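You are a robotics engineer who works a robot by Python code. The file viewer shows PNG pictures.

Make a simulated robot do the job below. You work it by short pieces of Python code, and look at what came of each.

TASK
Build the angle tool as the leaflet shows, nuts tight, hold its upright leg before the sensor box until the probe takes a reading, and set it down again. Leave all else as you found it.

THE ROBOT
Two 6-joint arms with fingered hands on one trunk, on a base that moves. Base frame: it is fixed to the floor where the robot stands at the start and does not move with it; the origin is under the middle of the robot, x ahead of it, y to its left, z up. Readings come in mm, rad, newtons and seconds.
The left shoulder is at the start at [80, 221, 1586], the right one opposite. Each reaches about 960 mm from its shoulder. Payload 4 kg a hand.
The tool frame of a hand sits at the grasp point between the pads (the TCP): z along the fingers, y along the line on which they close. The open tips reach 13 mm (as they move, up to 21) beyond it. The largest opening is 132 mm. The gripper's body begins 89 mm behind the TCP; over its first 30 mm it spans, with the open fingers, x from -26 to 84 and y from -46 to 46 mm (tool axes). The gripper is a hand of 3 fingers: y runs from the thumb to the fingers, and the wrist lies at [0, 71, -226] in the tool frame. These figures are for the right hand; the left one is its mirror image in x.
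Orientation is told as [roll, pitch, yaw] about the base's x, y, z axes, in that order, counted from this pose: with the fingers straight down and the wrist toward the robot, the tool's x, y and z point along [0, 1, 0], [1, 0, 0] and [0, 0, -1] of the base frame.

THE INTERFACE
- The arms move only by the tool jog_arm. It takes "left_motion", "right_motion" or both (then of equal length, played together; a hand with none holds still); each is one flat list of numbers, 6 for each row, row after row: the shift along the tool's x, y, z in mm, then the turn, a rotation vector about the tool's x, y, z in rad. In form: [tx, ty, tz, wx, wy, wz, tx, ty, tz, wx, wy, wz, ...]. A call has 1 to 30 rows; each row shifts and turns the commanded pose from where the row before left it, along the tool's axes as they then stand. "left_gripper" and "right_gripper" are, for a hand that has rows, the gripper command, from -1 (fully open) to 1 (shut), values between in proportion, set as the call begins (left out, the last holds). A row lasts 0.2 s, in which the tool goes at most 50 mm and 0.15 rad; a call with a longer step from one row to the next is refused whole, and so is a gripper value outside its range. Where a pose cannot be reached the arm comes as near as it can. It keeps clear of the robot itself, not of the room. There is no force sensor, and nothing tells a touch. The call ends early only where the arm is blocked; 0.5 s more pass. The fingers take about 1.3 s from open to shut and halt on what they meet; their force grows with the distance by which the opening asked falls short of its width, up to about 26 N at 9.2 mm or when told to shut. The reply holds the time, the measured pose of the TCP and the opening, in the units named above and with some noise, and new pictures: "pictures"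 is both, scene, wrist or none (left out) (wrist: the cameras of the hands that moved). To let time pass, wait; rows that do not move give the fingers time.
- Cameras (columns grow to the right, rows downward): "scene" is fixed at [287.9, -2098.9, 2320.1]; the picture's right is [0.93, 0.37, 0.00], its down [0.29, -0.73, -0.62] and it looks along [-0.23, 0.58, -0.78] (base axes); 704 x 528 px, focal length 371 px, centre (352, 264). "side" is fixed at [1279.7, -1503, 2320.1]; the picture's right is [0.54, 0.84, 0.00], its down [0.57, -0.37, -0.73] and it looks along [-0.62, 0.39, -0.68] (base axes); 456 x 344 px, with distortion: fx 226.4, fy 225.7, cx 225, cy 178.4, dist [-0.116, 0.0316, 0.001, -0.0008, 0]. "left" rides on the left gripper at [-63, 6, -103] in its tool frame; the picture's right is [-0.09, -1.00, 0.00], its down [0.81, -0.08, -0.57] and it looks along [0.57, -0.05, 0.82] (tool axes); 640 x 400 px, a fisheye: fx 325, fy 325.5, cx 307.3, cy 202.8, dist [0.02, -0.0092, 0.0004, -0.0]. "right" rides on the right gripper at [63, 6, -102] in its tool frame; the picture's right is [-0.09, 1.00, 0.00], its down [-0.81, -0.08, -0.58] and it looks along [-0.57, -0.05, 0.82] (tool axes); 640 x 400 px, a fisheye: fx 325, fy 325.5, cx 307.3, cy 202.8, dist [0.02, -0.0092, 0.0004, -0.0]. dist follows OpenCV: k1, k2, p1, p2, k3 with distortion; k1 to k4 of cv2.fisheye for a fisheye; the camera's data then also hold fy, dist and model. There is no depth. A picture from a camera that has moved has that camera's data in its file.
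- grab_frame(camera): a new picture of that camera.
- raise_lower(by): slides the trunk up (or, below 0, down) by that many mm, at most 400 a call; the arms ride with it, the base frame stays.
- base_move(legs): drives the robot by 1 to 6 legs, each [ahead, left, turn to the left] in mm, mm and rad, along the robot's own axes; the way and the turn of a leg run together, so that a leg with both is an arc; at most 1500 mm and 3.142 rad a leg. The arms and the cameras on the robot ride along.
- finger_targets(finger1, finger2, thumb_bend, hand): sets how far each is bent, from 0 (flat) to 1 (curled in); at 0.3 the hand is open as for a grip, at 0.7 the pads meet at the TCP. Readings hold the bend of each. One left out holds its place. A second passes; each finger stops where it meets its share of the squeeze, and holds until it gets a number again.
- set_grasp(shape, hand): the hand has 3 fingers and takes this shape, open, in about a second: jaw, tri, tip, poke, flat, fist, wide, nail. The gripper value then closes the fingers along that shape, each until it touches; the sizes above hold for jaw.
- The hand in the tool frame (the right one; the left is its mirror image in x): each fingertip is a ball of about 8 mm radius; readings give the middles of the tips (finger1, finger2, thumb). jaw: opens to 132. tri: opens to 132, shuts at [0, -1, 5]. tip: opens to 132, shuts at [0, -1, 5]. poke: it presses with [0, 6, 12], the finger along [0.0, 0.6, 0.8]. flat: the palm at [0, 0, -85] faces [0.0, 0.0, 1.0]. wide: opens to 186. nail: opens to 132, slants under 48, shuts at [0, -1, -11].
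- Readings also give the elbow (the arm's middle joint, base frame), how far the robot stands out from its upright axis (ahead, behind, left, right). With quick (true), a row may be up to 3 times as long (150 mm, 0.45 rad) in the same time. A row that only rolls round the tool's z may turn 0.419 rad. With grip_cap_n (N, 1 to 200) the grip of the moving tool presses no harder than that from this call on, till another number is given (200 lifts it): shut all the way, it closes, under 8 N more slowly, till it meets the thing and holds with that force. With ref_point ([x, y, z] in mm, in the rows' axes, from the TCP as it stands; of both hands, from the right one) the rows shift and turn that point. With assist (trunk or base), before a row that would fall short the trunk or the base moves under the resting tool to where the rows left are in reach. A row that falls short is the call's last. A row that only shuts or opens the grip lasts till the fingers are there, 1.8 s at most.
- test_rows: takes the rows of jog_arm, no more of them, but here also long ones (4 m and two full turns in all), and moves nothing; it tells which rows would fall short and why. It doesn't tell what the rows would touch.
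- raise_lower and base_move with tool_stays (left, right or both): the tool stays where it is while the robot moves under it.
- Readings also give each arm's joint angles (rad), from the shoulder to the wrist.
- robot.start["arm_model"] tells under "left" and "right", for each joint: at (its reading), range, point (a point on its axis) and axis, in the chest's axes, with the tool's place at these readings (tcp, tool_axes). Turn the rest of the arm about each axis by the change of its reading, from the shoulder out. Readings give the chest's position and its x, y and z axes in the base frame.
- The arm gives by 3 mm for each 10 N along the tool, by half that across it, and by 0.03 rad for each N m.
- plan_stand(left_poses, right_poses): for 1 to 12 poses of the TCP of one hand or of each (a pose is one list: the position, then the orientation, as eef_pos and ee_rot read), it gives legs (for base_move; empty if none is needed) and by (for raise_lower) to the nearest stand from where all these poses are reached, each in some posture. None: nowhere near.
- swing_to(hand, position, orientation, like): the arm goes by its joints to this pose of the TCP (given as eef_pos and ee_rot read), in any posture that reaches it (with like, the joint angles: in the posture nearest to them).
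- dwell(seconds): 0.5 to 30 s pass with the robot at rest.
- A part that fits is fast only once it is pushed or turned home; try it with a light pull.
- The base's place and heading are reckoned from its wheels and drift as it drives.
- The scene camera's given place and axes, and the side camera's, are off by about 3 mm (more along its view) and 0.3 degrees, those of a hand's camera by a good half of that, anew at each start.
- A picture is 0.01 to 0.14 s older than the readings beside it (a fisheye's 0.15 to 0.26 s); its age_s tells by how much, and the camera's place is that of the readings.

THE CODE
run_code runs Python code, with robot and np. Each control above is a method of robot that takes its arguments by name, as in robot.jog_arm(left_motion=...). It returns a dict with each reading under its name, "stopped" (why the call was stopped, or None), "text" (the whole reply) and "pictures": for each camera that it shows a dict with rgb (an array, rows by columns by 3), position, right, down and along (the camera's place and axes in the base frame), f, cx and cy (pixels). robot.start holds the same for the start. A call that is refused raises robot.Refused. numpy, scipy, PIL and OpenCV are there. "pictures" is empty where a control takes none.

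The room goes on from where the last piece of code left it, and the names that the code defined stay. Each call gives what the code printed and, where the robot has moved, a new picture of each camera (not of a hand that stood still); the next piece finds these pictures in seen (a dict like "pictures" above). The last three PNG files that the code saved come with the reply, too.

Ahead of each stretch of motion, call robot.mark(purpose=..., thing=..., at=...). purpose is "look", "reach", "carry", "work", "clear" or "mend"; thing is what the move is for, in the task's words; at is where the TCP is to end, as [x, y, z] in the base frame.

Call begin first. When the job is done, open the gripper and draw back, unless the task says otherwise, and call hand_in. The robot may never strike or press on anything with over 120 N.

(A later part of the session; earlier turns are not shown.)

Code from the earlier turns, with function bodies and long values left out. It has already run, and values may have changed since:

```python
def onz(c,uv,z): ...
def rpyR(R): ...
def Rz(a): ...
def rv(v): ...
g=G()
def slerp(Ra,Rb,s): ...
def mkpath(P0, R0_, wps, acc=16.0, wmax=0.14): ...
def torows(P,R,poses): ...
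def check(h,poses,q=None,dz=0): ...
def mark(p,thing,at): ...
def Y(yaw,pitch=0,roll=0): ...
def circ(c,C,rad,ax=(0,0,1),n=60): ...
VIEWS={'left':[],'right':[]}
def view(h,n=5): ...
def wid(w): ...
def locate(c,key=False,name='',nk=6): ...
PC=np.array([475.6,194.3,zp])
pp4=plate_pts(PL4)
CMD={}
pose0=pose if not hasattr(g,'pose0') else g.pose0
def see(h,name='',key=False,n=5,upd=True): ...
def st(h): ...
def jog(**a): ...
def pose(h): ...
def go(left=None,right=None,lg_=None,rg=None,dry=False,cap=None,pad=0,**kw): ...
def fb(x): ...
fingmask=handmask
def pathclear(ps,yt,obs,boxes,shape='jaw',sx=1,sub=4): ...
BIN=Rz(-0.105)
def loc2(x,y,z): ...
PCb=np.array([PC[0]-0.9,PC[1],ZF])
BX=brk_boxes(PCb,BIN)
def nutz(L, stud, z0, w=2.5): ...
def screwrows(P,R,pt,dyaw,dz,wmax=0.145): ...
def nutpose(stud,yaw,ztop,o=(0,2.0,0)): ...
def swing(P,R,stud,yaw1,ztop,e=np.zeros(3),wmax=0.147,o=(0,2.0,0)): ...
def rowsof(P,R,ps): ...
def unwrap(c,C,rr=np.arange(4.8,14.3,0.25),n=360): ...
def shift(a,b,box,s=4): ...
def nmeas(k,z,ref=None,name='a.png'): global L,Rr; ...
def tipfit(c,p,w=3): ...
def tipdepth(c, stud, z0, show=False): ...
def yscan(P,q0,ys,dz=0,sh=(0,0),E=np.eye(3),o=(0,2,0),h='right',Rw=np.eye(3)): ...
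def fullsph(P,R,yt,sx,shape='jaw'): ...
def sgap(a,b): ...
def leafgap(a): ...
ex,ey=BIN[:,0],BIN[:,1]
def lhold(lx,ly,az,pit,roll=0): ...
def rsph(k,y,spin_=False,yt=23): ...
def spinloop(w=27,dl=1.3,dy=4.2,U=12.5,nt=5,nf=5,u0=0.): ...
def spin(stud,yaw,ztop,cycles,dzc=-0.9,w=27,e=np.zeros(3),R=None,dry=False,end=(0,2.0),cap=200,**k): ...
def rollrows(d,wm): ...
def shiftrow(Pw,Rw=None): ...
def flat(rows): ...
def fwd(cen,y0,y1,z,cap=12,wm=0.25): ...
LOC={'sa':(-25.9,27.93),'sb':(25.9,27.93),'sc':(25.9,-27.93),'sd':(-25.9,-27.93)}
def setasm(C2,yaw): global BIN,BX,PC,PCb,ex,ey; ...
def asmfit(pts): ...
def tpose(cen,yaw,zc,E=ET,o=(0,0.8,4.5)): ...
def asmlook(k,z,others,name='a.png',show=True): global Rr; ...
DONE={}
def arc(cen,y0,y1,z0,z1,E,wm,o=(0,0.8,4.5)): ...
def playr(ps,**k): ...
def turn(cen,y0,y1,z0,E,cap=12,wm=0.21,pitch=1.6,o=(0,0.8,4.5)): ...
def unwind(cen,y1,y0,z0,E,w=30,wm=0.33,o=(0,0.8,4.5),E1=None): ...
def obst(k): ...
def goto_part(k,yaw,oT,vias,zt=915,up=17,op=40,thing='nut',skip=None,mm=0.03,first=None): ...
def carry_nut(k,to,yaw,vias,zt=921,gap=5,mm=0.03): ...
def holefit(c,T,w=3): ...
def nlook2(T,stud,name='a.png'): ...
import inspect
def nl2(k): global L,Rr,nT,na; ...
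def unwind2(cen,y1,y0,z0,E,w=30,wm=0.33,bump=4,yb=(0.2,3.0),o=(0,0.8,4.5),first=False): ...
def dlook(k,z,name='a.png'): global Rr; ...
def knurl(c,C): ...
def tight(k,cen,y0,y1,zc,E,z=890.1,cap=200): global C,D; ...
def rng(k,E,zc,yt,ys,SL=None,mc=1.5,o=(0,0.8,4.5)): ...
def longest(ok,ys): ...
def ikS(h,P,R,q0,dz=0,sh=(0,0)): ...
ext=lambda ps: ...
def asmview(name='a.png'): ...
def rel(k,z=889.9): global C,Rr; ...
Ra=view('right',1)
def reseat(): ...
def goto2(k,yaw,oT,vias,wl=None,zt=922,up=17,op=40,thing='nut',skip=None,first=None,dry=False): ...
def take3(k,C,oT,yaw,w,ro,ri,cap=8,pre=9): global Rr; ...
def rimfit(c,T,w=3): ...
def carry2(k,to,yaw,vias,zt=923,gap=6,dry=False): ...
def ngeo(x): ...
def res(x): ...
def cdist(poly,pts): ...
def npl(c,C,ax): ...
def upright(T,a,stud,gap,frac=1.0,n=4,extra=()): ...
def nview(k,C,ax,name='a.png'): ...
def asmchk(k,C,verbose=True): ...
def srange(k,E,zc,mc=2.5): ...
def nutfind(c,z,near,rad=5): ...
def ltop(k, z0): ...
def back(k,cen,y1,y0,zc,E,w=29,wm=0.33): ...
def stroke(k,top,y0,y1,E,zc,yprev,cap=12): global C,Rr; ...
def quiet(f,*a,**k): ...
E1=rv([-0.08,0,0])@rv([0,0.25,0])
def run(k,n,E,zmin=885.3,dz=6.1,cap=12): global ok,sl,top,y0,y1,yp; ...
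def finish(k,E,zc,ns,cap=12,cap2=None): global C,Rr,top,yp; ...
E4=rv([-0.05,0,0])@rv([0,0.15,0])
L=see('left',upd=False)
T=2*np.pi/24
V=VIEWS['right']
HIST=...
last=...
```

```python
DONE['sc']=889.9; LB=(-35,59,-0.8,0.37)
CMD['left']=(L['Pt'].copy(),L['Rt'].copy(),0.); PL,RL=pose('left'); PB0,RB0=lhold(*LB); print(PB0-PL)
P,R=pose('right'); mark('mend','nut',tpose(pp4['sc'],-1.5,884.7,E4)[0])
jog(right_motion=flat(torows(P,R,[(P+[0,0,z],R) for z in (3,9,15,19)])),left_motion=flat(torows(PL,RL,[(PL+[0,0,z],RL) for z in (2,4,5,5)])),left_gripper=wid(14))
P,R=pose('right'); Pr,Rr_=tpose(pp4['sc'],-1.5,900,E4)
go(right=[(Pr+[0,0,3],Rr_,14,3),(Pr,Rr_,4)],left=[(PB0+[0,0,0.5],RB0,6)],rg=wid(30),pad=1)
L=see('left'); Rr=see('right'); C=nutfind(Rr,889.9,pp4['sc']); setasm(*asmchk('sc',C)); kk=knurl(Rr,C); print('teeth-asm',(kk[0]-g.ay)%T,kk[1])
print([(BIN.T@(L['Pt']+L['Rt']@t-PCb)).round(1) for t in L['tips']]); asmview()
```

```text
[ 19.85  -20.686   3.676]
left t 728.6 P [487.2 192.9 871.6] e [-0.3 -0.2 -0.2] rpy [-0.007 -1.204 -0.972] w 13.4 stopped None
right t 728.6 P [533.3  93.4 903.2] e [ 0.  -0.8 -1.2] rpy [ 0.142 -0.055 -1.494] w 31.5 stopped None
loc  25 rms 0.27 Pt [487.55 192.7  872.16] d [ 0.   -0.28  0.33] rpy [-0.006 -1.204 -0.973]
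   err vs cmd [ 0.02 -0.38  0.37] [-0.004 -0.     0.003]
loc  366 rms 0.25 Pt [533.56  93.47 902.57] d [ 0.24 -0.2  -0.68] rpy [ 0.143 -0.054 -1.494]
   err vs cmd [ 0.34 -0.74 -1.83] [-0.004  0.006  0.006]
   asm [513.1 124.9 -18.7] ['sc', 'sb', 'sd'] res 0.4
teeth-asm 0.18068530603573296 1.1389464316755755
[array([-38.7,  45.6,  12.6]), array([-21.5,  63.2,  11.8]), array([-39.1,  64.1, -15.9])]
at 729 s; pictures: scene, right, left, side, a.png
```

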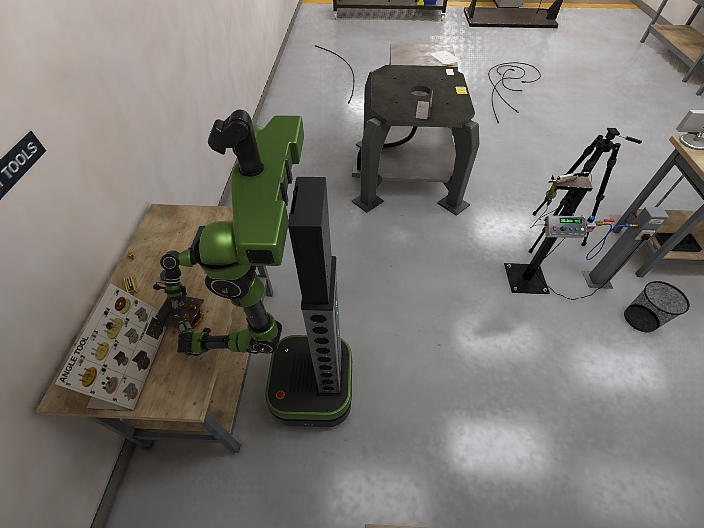

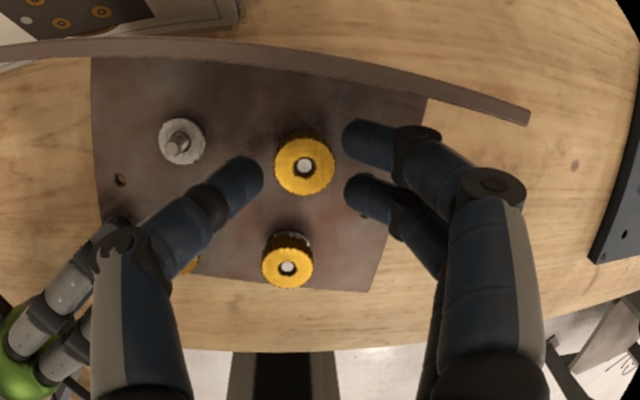

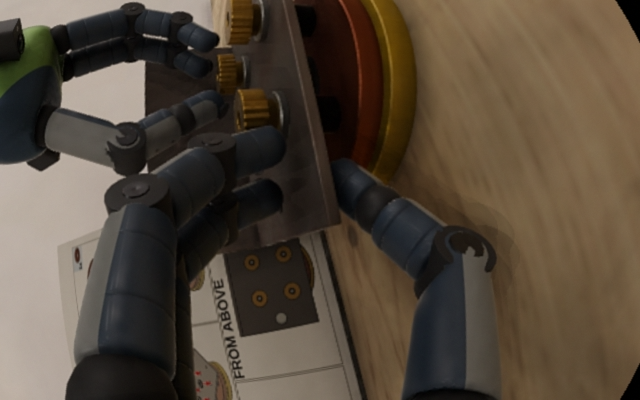

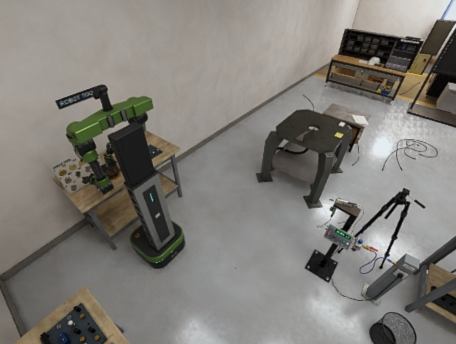

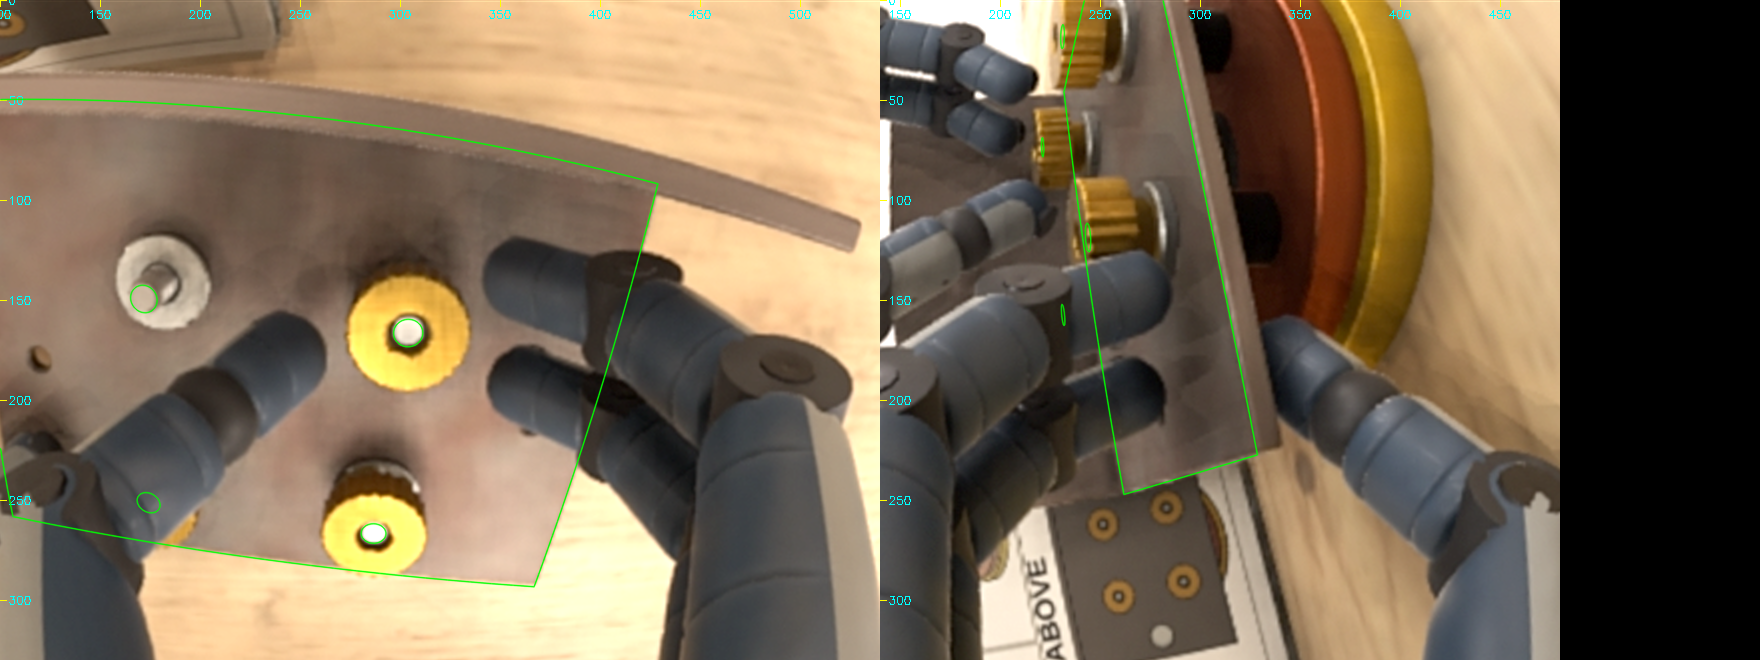

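```python
PL,RL=pose('left'); P,R=pose('right'); cen=pp4['sc'].copy(); zc=884.7; yy=-2.15
Pr,Rr_=tpose(cen,yy,zc,E4); Pm,Rm=tpose(cen,-1.9,895,E4)
wr=[(Pm,Rm,25,3),(Pr,Rr_,25)]; print(pathclear([(P,R)]+mkpath(P,R,wr),23,{**obst('sc'),'nut':(np.r_[cen[:2],889.9],12.85,10)},BX))
go(left=[(np.r_[PB0[:2]-1.0*RB0[:2,2],PB0[2]-10.5],RB0,3)],right=wr,lg_=wid(7),pad=1); print(g.r['left_fingertips'])
def topen(k):
    global Rr,C
    Rr=see('right'); C=nutfind(Rr,889.9,pp4[k]); setasm(*asmchk(k,C)); kk=knurl(Rr,C); print('>> open: teeth-asm %.3f amp %.1f'%((kk[0]-g.ay)%T,kk[1]),(Rr['Rt'].T@(C-Rr['Pt'])).round(1),PC[:2].round(1),'%.3f'%g.ay)
topen('sc')
def attempt(k,y,dy,E,zc,cap=12,w=30):
    cen=0.5*(pp4[k]+C); p=tpose(cen,y,zc,E)
    playr([p]*3+[tpose(cen,y-dy*s,zc,E) for s in (0.45,1.0)],right_gripper=1,grip_cap_n=cap); tp=g.r['right_fingertips']
    P,R=CMD['right'][:2]; jog(right_motion=flat(torows(P,R,[(P+[0,0,0.3],R),(P+[0,0,0.6],R)])),right_gripper=wid(w)); print('>> gripped',[t[1] for t in tp]); topen(k)
mark('work','nut',tpose(cen,yy-0.16,zc,E4)[0])
attempt('sc',yy,0.16,E4,zc)
```

```text
[(5.8, 'nut'), (5.2, 'nut'), (4.6, 'nut'), (3.6, 'nut'), (3.4, 'nut'), (1.5, 'flat')]
left t 730.5 P [486.9 194.4 864.4] e [-0.2  0.5  3.6] rpy [ 0.007 -1.215 -0.985] w 10.5 stopped None
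right t 730.5 P [532.8  95.3 891.1] e [-0.6  1.4  2. ] rpy [ 0.15  -0.055 -2.146] w 31.5 stopped None
[[-11.8, 12.9, 4.5], [12.4, 13.0, 5.2], [-0.6, -5.9, 0.2]]
loc  270 rms 0.24 Pt [533.11  95.13 890.39] d [ 0.52 -0.44 -1.3 ] rpy [ 0.149 -0.054 -2.143]
   err vs cmd [-0.26  1.24  1.28] [-0.003  0.003  0.007]
   asm [513.2 125.5 -18.3] ['sc', 'sa', 'sd'] res 0.2
>> open: teeth-asm 0.179 amp 2.9 [1.2 1.2 0.7] [513.2 125.5] -0.183
  t 732.2 e [-0.   2.2  0.4] rot err [-0.001  0.002  0.003] [14.8, 15.8, -18.7] None
>> gripped [14.8, 15.8, -18.7]
loc  179 rms 0.28 Pt [533.41  94.71 889.74] d [ 1.02 -0.55 -0.68] rpy [ 0.15  -0.054 -2.304]
   err vs cmd [-0.39  0.11  0.04] [-0.003  0.003  0.006]
   asm [513.6 125.1 -18.4] ['sc', 'sa', 'sd'] res 0.2
>> open: teeth-asm 0.043 amp 3.1 [1.6 0.9 0.1] [513.6 125.1] -0.184
at 734 s; pictures: scene, right, left, side
```

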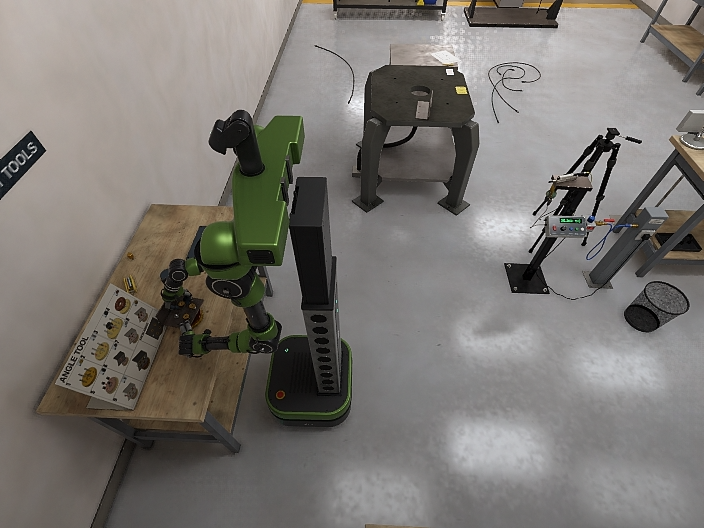

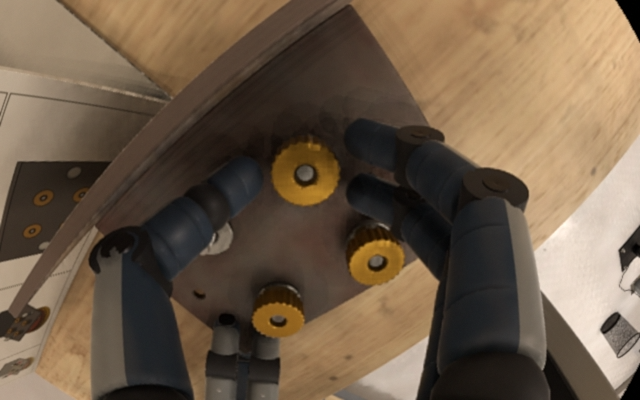

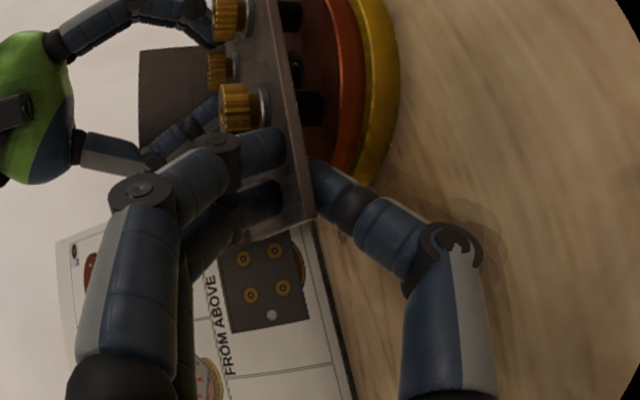

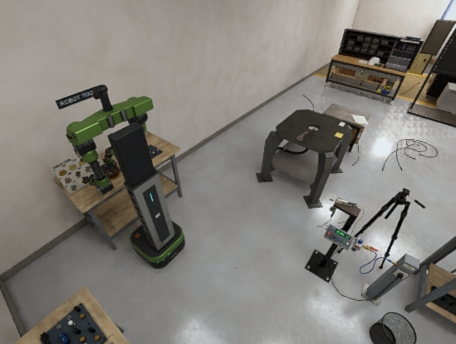

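```python
def attempts(k,n,E,zc,dy=0.16,ylo=-2.46,yhi=-2.12,cap=12):
    global yy
    for i in range(n):
        kk=(knurl(Rr,C)[0]-g.ay)%T
        if yy-dy<ylo:
            playr(arc(pp4[k],yy,yhi,zc+0.3,zc+0.3,E,0.15)); yy=yhi
        attempt(k,yy,dy,E,zc,cap); yy-=dy
        adv=(kk-(knurl(Rr,C)[0]-g.ay)+0.06)%T-0.06; print('>> advance %.3f'%adv)
        if adv<0.05 or np.hypot(*(Rr['Rt'].T@(C-Rr['Pt']))[:2])>4.5: break
yy=-2.30; quiet(attempts,'sc',2,E4,zc)
```

```text
t 735.2 e [ 0.7 -0.1 -0.4] rot err [-0.003 -0.004 -0.001] [16.1, 16.4, -18.3] None
>> gripped [16.1, 16.4, -18.3]
>> open: teeth-asm 0.241 amp 4.2 [1.1 1.8 0.1] [514. 125.] -0.189
>> advance 0.064
  t 739.2 e [ 1.6 -0.4  0.2] rot err [ 0.003  0.002 -0.002] [21.7, 22.9, -24.7] None
  t 741.7 e [-0.6  1.9  2.8] rot err [ 0.002  0.001 -0.   ] [20.8, 9.0, -12.3] None
>> gripped [20.8, 9.0, -12.3]
>> open: teeth-asm 0.135 amp 0.6 [-4.9  9.   1.9] [509.8 125. ] -0.209
>> advance 0.106
at 744 s; pictures: scene, right, side
```

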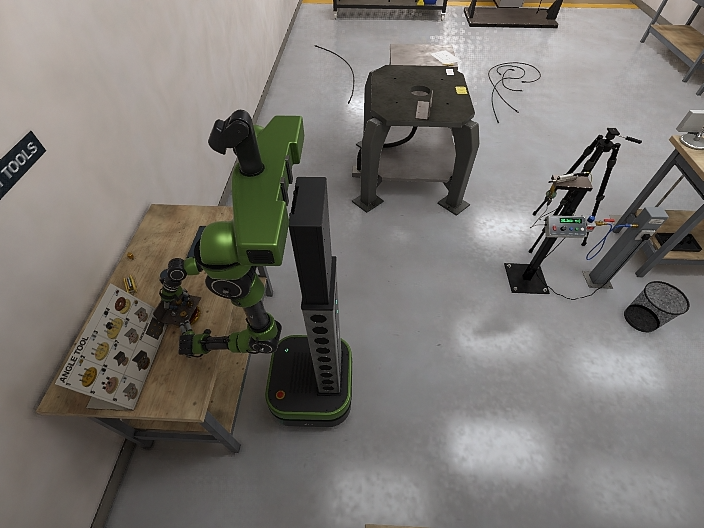

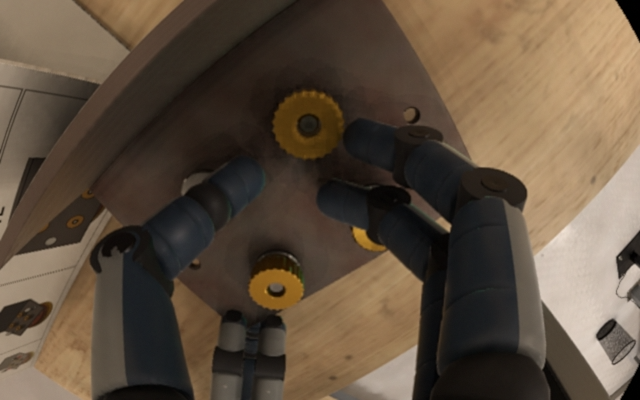

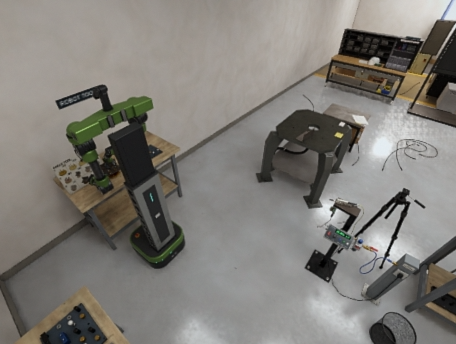

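```python
Rr=see('right',upd=False); L=see('left',upd=False); print(Rr['Pt']-CMD['right'][0],Rr['tips'].tolist())
Cc=nutfind(Rr,889.9,onz(Rr,(308.5,124.5),889.9)); Ca=nutfind(Rr,889.9,onz(Rr,(276.5,289),889.9))
setasm(*asmfit({'sc':Cc,'sa':Ca})); kk=knurl(Rr,Cc); ka=knurl(Rr,Ca); print('sc teeth-asm',(kk[0]-g.ay)%T,kk[1],'sa',(ka[0]-g.ay)%T,ka[1])
print([(BIN.T@(L['Pt']+L['Rt']@t-PCb)).round(1) for t in L['tips']],[(BIN.T@(Rr['Pt']+Rr['Rt']@t-PCb)).round(1) for t in Rr['tips']],L['Pt']-CMD['left'][0])
asmview(); print(loc2(70,80,0))
```

```text
loc  167 rms 0.31 Pt [538.72  96.07 892.12] d [ 0.84 -0.45 -1.21] rpy [ 0.149 -0.048 -2.281]
loc  39 rms 0.35 Pt [486.92 195.18 864.96] d [-0.15  1.6   0.44] rpy [ 0.009 -1.214 -0.986]
[2.208 1.071 1.21 ] [[12.2, 23.2, 5.4], [-12.7, 11.6, 1.8], [-0.5, -24.5, 4.0]]
asm [530.4  112.55 -17.89] res [-0.1  0.1  0.1 -0.1]
sc teeth-asm 0.02767715338989557 4.776241667263552 sa 0.1481067441259464 4.934182040866335
[array([-59.2,  57.7,   3.4]), array([-41.2,  75. ,   3.2]), array([-58. ,  74.1, -20.7])] [array([ 10.4, -41.4,  18.1]), array([ -5.4, -18.7,  17.4]), array([23.5,  6.1, 15.3])] [-0.093  1.327  4.165]
[613.523 178.818   0.   ]
at 744 s; pictures: a.png
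```

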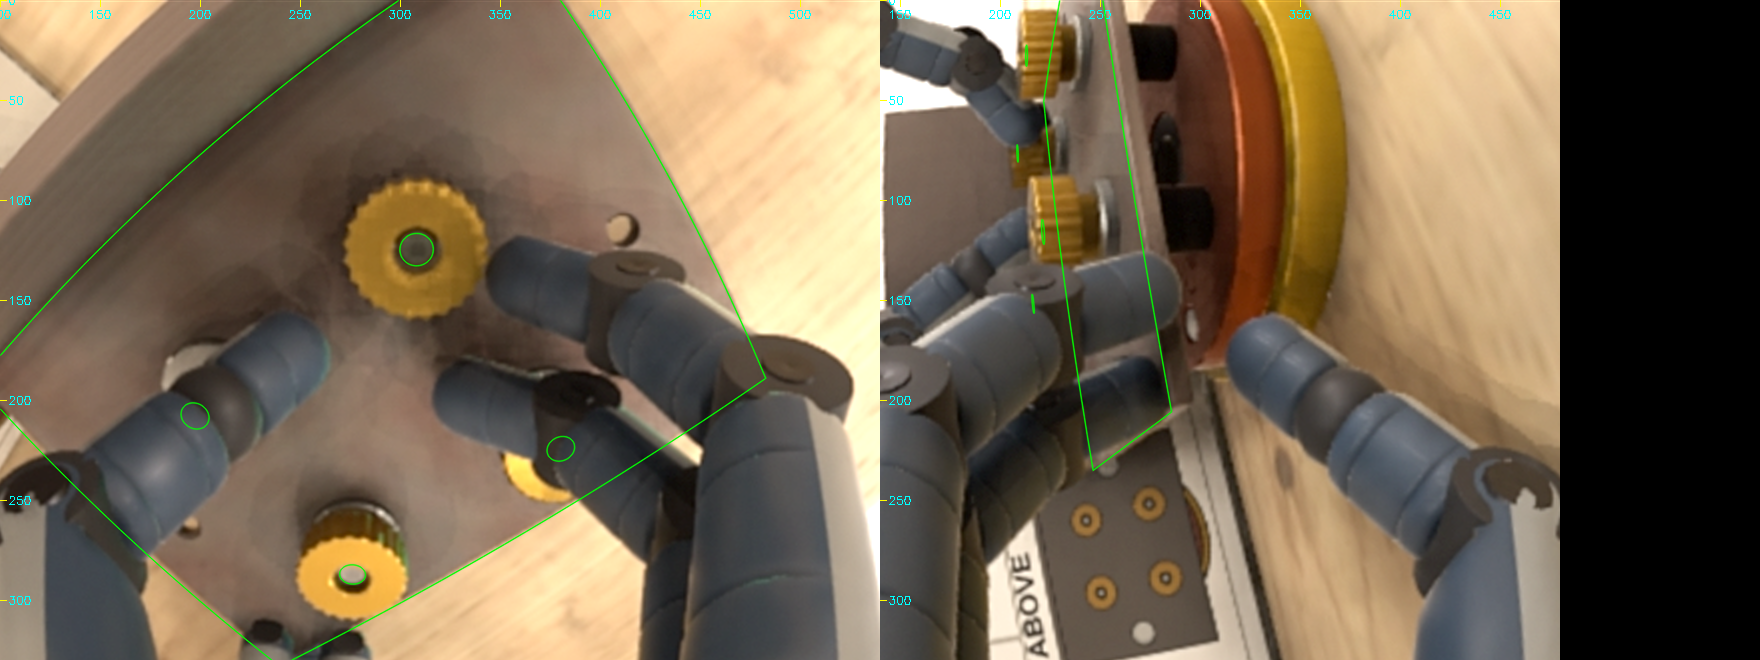

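```python
LB=(-35,59,-0.8,0.37); PB0,RB0=lhold(*LB); PL,RL=pose('left'); P,R=pose('right')
mark('mend','angle tool',PB0)
jog(right_motion=flat(torows(P,R,[(P+[0,0,z],R) for z in (3,9,15,19)])),left_motion=flat(torows(PL,RL,[(PL+[0,0,z],RL) for z in (3,7,10,10.5)])),left_gripper=wid(15))
P,R=pose('right'); Pr,Rr_=tpose(pp4['sc']-6*ex,-2.0,906,E4); wr=[(Pr,Rr_,8)]; print(pathclear([(P,R)]+mkpath(P,R,wr),23,obst(None),BX))
go(right=wr,left=[(PB0,RB0,6)],pad=1)
L=see('left',upd=False); print(L['Pt']-CMD['left'][0],[(BIN.T@(L['Pt']+L['Rt']@t-PCb)).round(1) for t in L['tips']]); Rr=see('right'); C=nutfind(Rr,889.9,pp4['sc']); setasm(*asmchk('sc',C)); asmview()
```

```text
[(4.0, 'sd'), (5.7, 'sd'), (10.5, 'sc')]
left t 747.1 P [505.2 180.8 871. ] e [ 1.   0.7 -0.3] rpy [-0.001 -1.203 -0.977] w 14.4 stopped None
right t 747.1 P [543.1  81.8 910.5] e [-1.7 -1.   0. ] rpy [ 0.145 -0.055 -2.002] w 30.3 stopped None
loc  21 rms 0.34 Pt [505.02 181.37 870.57] d [-0.55  0.59 -0.91] rpy [-0.002 -1.203 -0.976]
[ 0.801  1.196 -0.727] [array([-38.1,  47.6,  10.5]), array([-21.9,  64.1,  11.4]), array([-39.3,  65.5, -18. ])]
loc  390 rms 0.21 Pt [543.16  81.66 909.31] d [ 0.32  0.01 -1.98] rpy [ 0.146 -0.054 -1.999]
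   err vs cmd [-1.67 -1.07 -1.09] [-0.003  0.005  0.001]
   asm [529.1 112.4 -19.1] ['sc', 'sa', 'sd'] res 0.2
at 747 s; pictures: scene, right, left, side, a.png
```

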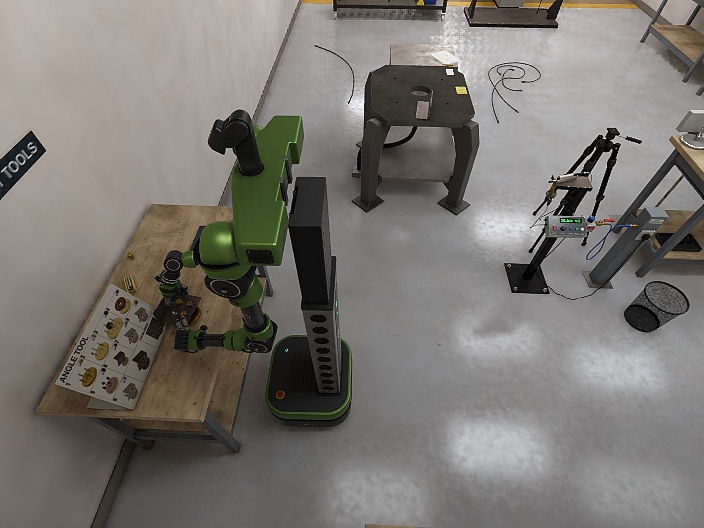

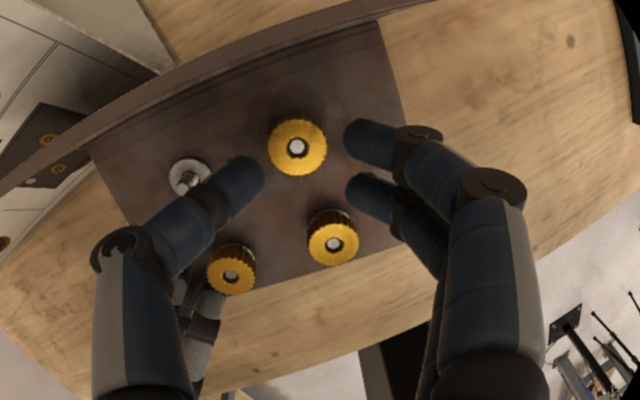

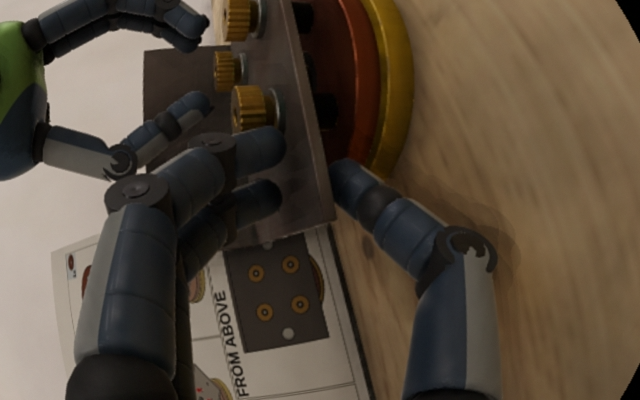

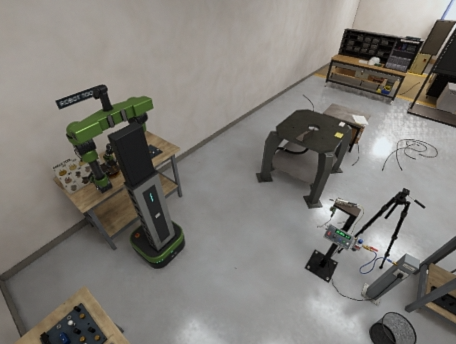

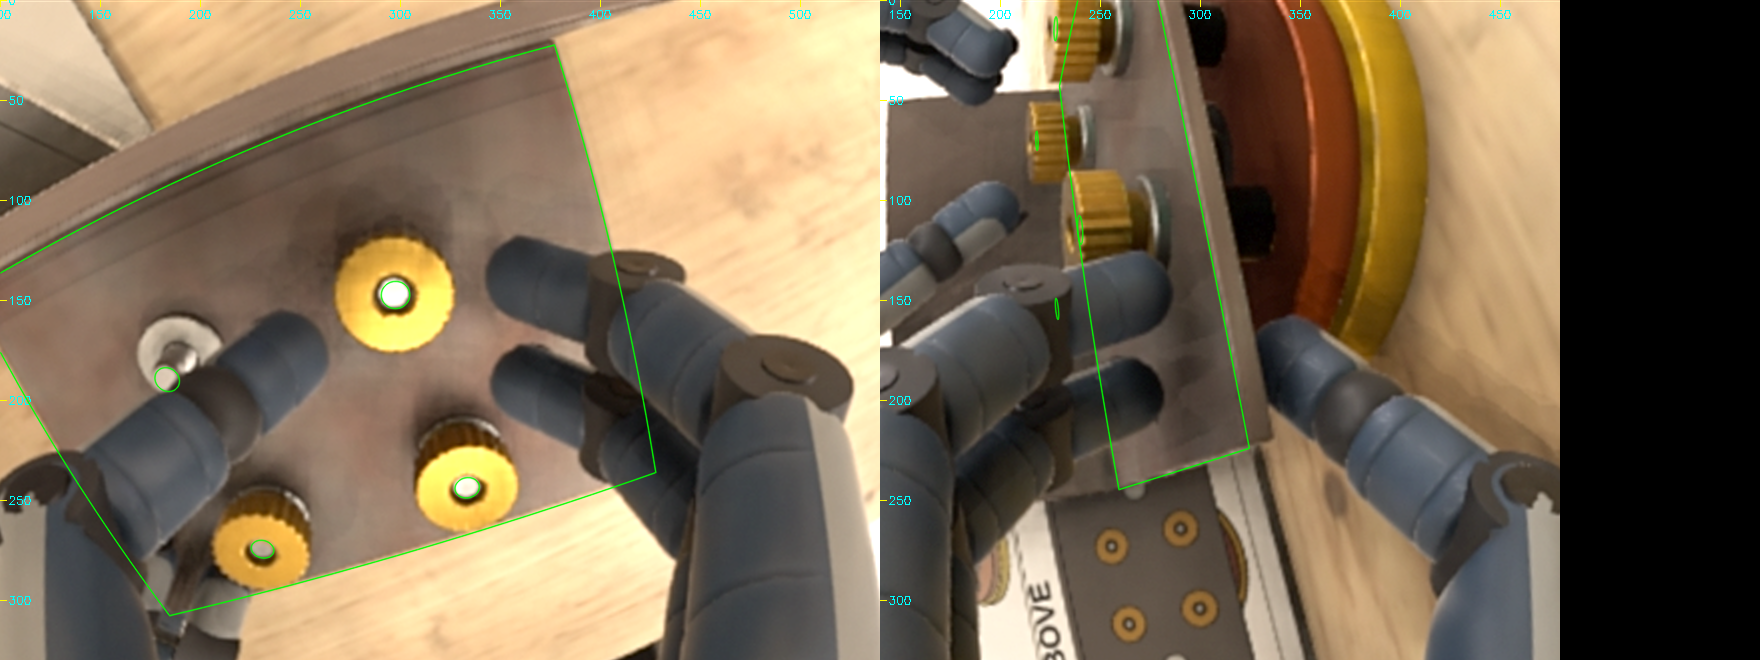

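```python
PL,RL=pose('left'); P,R=pose('right'); d=np.array([-33,38,0.]); mark('mend','angle tool',PL+d)
jog(left_motion=flat(torows(PL,RL,[(PL+[0.4,-0.6,-0.5],RL)]*3)),left_gripper=wid(0.6),grip_cap_n=14); print(g.r['left_fingertips'],g.r['left_grip_width'])
PL,RL=pose('left'); u=np.r_[0.3,0.7,np.ones(6),0.7,0.3]; s=np.cumsum(u)/u.sum()
jog(left_motion=flat(torows(PL,RL,[(PL+d*t,RL) for t in s])),right_motion=flat(torows(P,R,[(P+d*t,R) for t in s]))); st('left'); st('right'); print(g.r['left_fingertips'],g.r['left_grip_width'])
setasm(PC[:2]+d[:2],g.ay); Rr=see('right'); L=see('left',upd=False); asmview()
```

```text
[[-11.7, 9.3, 5.0], [12.2, 9.7, 4.9], [-0.1, -10.1, 4.0]] 3.4
left t 751.0 P [471.5 216.6 870.3] e [-0.2 -1.  -0.5] rpy [ 0.008 -1.197 -0.986] w 0.3 stopped None
right t 751.0 P [509.7 118.9 909.8] e [-1.2 -1.3 -0.1] rpy [ 0.147 -0.054 -2.001] w 30.3 stopped None
[[-11.0, 3.9, 2.6], [11.4, -2.1, 1.6], [0.1, 1.4, -1.1]] 0.3
loc  378 rms 0.18 Pt [510.39 118.59 910.19] d [ 1.   -0.77 -0.13] rpy [ 0.147 -0.054 -2.   ]
   err vs cmd [-0.6  -1.6   0.33] [-0.002  0.003  0.   ]
loc  78 rms 0.31 Pt [472.69 217.13 869.02] d [ 0.69  0.56 -1.5 ] rpy [ 0.005 -1.197 -0.982]
at 751 s; pictures: scene, right, left, side, a.png
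```

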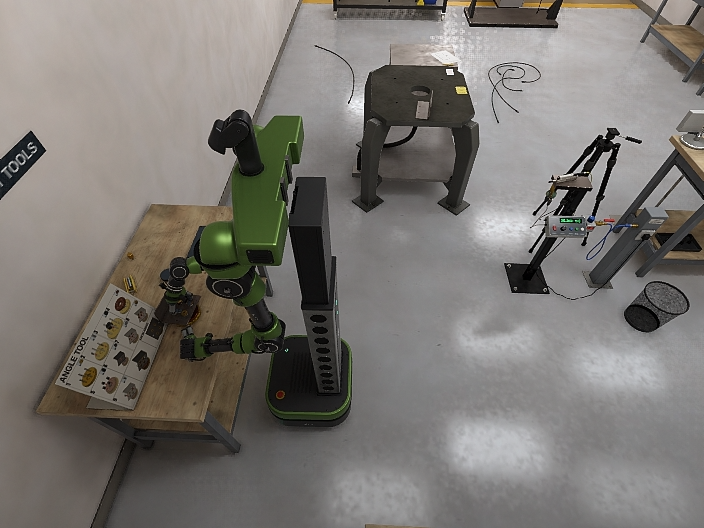

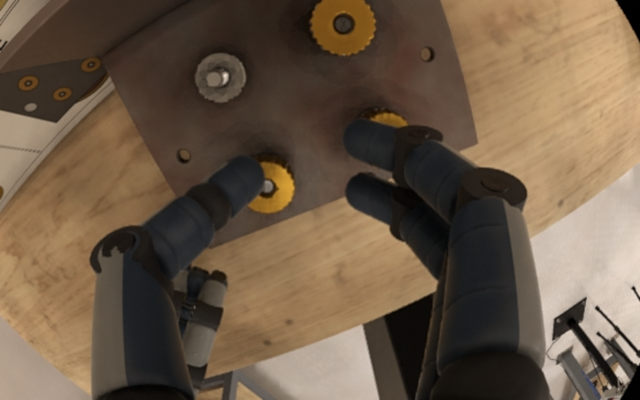

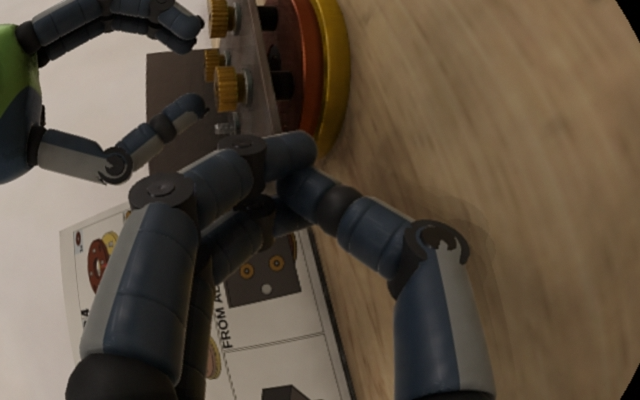

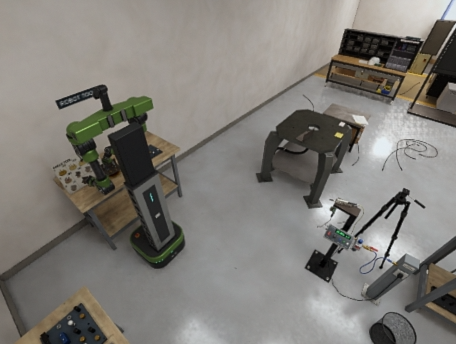

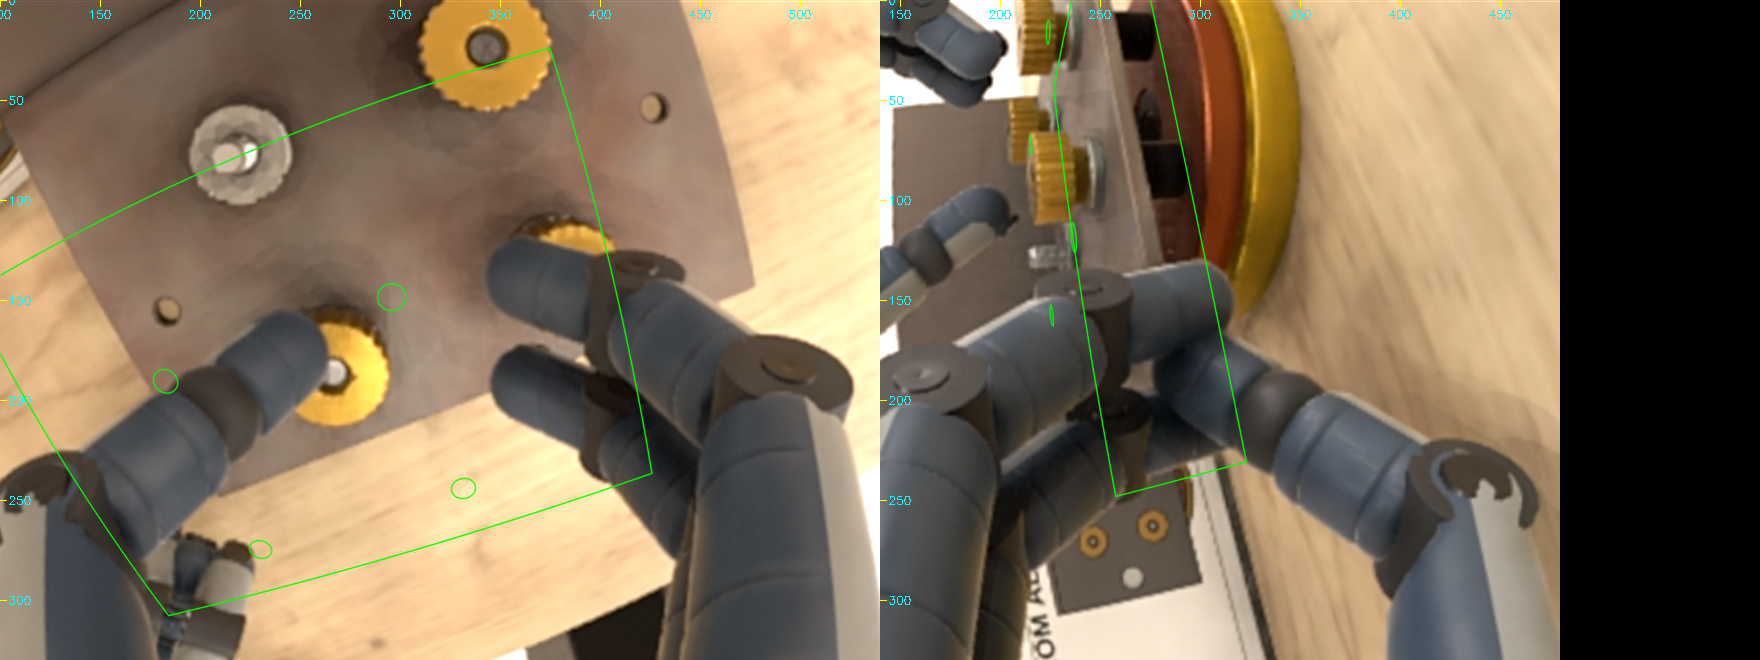

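```python
Cc=nutfind(Rr,889.9,onz(Rr,(343,24),889.9),2); Cb=tipfit(Rr,onz(Rr,(214.5,78.5),888.08)); Ca=nutfind(Rr,889.9,onz(Rr,(268,186),889.9),2)
setasm(*asmfit({'sc':Cc,'sa':Ca,'sb':Cb})); print('teeth',[(knurl(Rr,c_)[0]-g.ay)%T for c_ in (Cc,Ca)])
Eh=rv([-0.3,0,0]); Rh=Y(g.ay-np.pi/2)@Eh; tt=np.array([0,-43.5,4.0])
Ph=loc2(8,94,869.3)-Rh@tt; P,R=pose('right'); dd=-ey*80
wr=[(np.r_[P[:2]+[8,14],916],slerp(R,Rh,0.3),15,10),(Ph+[0,0,30],Rh,25,10),(Ph,Rh,8)]
ps=mkpath(P,R,wr); print(len(ps),check('right',ps+[(Ph+dd*t,Rh) for t in (0.3,0.6,1)]),pathclear([(P,R)]+ps,43,obst(None),BX))
SL=fullsph(*pose0('left'),9,-1); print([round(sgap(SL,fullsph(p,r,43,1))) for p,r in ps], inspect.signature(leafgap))
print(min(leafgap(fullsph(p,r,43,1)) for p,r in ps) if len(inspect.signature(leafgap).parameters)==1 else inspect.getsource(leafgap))
A1=(PC[:2].copy(),g.ay); setasm(PC[:2]-ey[:2]*72,g.ay); print(PC,[srange(k,E1,888) for k in ('sb','sc')]); setasm(*A1)
```

```text
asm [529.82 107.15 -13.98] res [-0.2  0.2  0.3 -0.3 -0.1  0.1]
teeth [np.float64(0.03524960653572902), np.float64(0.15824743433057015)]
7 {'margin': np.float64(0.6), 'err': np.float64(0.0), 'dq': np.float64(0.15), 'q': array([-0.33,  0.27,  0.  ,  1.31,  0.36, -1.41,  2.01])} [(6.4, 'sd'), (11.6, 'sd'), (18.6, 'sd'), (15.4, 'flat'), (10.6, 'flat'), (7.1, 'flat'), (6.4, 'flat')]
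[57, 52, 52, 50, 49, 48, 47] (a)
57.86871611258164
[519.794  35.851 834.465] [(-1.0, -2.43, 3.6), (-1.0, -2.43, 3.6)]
at 751 s; pictures: none, as the robot has not moved
```

```python
mark('mend','angle tool',Ph+dd)
go(right=wr,rg=wid(70),cap=200)
Rr=see('right'); print('thumb local',(BIN.T@(Rr['Pt']+Rr['Rt']@Rr['tips'][2]-PCb)).round(1))
tl=BIN.T@(Rr['Pt']+Rr['Rt']@Rr['tips'][2]-PCb); assert abs(tl[2]+2.3)<3 and tl[1]>88
P,R=pose('right'); go(right=[(P+dd+[0,0,-2.6-tl[2]],R,10)]); print(g.r['right_fingertips'])
setasm(PC[:2]-ey[:2]*72,g.ay); Rr=see('right',upd=False); L=see('left',upd=False); asmview()
```

```text
right t 753.2 P [543.6 159.2 885.1] e [-1.6  0.  -0.9] rpy [-0.005 -0.301 -1.714] w 70.0 stopped None
loc  332 rms 0.27 Pt [544.53 158.9  884.98] d [ 1.29 -0.57 -0.26] rpy [-0.004 -0.301 -1.712]
   err vs cmd [-0.68 -0.24 -1.  ] [-0.     0.004 -0.002]
thumb local [ 7.1 94.3 -3.5]
right t 755.5 P [532.9  84.7 886.9] e [-0.9  4.9  0.5] rpy [-0.002 -0.295 -1.713] w 69.2 stopped None
[[12.1, 43.2, 4.7], [-11.1, 42.9, 4.8], [0.3, -42.9, 3.3]]
loc  293 rms 0.26 Pt [533.51  84.32 886.31] d [ 1.37 -0.87 -1.  ] rpy [-0.002 -0.295 -1.71 ]
loc  92 rms 0.30 Pt [472.59 218.25 869.44] d [ 0.2   0.5  -1.23] rpy [ 0.001 -1.2   -0.978]
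at 756 s; pictures: scene, right, side, a.png
```

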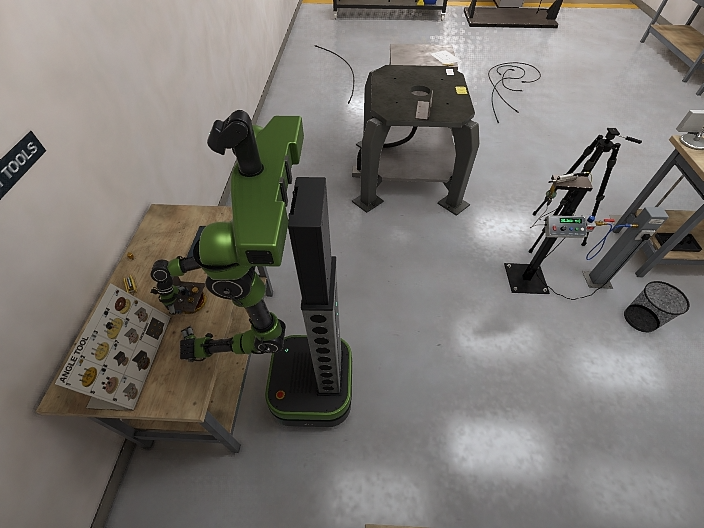

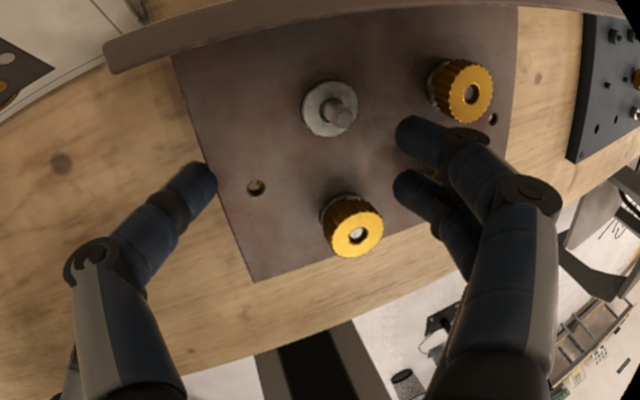

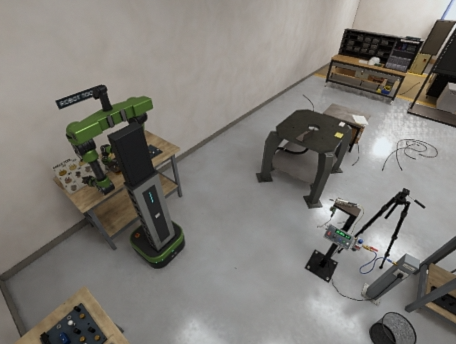

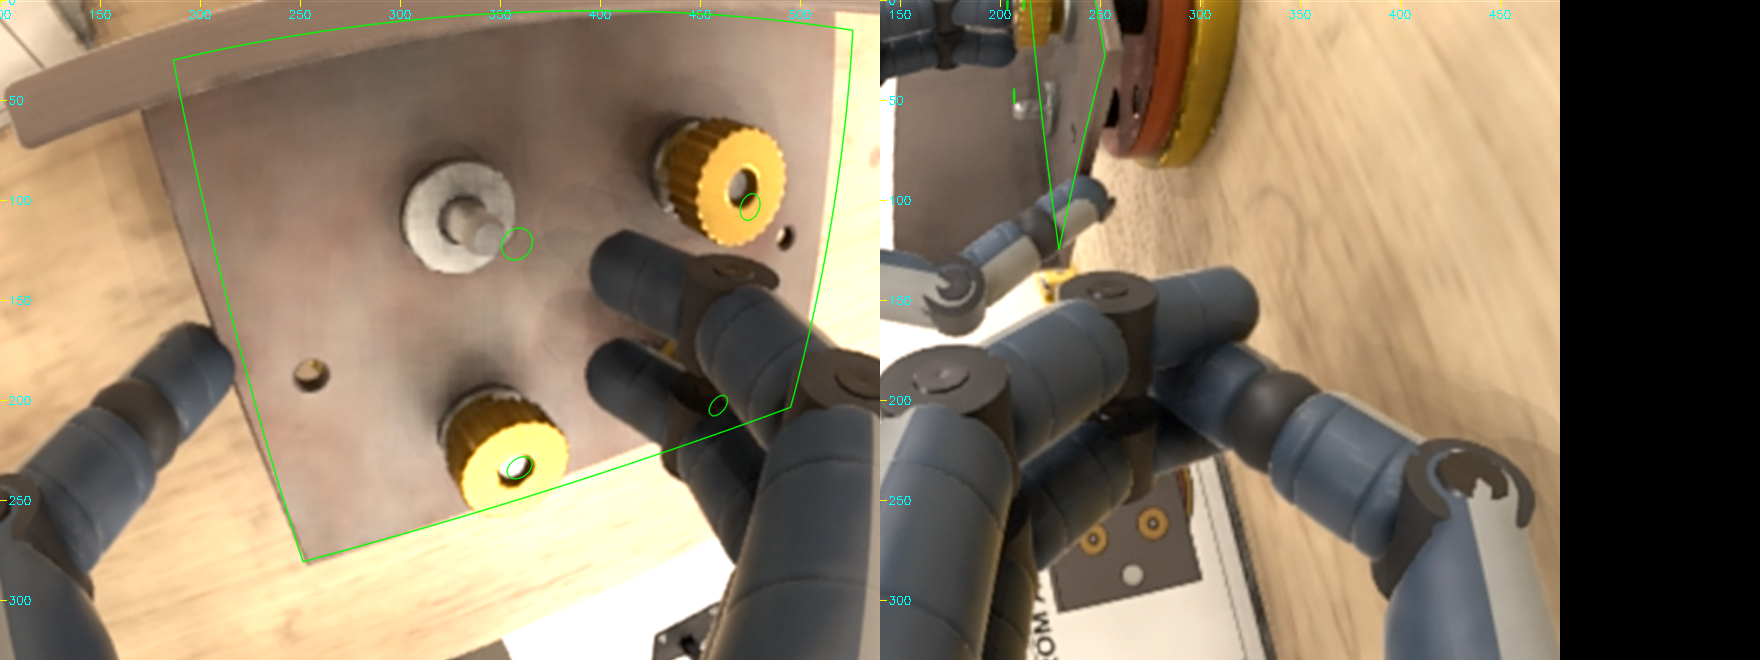

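```python
Cc=nutfind(Rr,889.9,onz(Rr,(470,93),889.9),2); Cb=tipfit(Rr,onz(Rr,(343.5,120.5),888.08)); Ca=nutfind(Rr,889.9,onz(Rr,(358,235),889.9),2)
setasm(*asmfit({'sc':Cc,'sa':Ca,'sb':Cb})); print('teeth',[(knurl(Rr,c_)[0]-g.ay)%T for c_ in (Cc,Ca)])
def tonut(k,yy,E,zc,first=None,w=30,zh=901):
    P,R=pose('right'); Pr,Rr_=tpose(pp4[k],yy,zh,E)
    wr=(first if first is not None else [(P+[0,0,20],R,12,8)])+[(Pr+[0,0,6],Rr_,25,5),(Pr,Rr_,6)]
    ps=mkpath(P,R,wr); pc=pathclear([(P,R)]+ps,w/2+8,obst(None),BX); ck=check('right',ps); print(ck,pc); assert ck['margin']>0.03 and min(pc[2:])[0]>1.5
    mark('reach','nut',tpose(pp4[k],yy,zc,E)[0]); go(right=wr,rg=wid(w),pad=1); topen(k)
    P,R=pose('right'); Pr,Rr_=tpose(pp4[k],yy,zc,E); go(right=[(np.r_[Pr[:2],P[2]-4],Rr_,4,2),(Pr,Rr_,5)]); topen(k)
P,R=pose('right'); E0=rv([-0.03,0,0]); yy=-2.2
# clear the edge first, then close the fingers on the way
go(right=[(P+8*ey+[0,0,6],R,6,5),(P+8*ey+[0,0,32],R,14)])
tonut('sa',yy,E0,884.6,first=[])
```

```text
asm [523.34  38.54  -7.5 ] res [-0.1  0.4  0.5 -0.2 -0.4 -0.3]
teeth [np.float64(0.032536595841695506), np.float64(0.14032743294039482)]
right t 757.0 P [533.9  88.6 918.1] e [-0.4  0.8 -0.3] rpy [-0.001 -0.3   -1.714] w 69.3 stopped None
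{'margin': np.float64(0.54), 'err': np.float64(0.0), 'dq': np.float64(0.08), 'q': array([-0.24,  0.03,  0.  ,  1.65,  0.45, -1.18,  2.37])} [(19.5, 'sa'), (16.2, 'sa'), (12.9, 'sa'), (10.6, 'sa'), (10.6, 'sa'), (7.5, 'sa')]
right t 761.0 P [500.4  69.3 904.8] e [ 0.2  0.3 -0.6] rpy [-0.003 -0.028 -2.198] w 29.1 stopped None
loc  361 rms 0.21 Pt [500.33  70.08 904.5 ] d [-0.04  0.5  -0.95] rpy [-0.002 -0.028 -2.196]
   err vs cmd [ 0.17  1.   -0.98] [0.003 0.    0.004]
   asm [523.8  39.4  -7.6] ['sa', 'sb', 'sd'] res 0.4
>> open: teeth-asm 0.155 amp 2.9 [-0.2  0.4 14.6] [523.8  39.4] -0.076
right t 767.4 P [501.   71.1 890.5] e [0.4 1.1 1.4] rpy [-0.002 -0.029 -2.198] w 29.1 stopped None
loc  358 rms 0.23 Pt [501.2   70.55 889.4 ] d [ 0.38 -1.06 -1.68] rpy [-0.001 -0.028 -2.196]
   err vs cmd [0.62 0.63 0.33] [ 0.002 -0.     0.004]
   asm [523.7  39.6  -7.4] ['sa', 'sb', 'sd'] res 0.4
>> open: teeth-asm 0.157 amp 4.7 [-0.8  1.6 -0.4] [523.7  39.6] -0.074
at 771 s; pictures: scene, right, side
```

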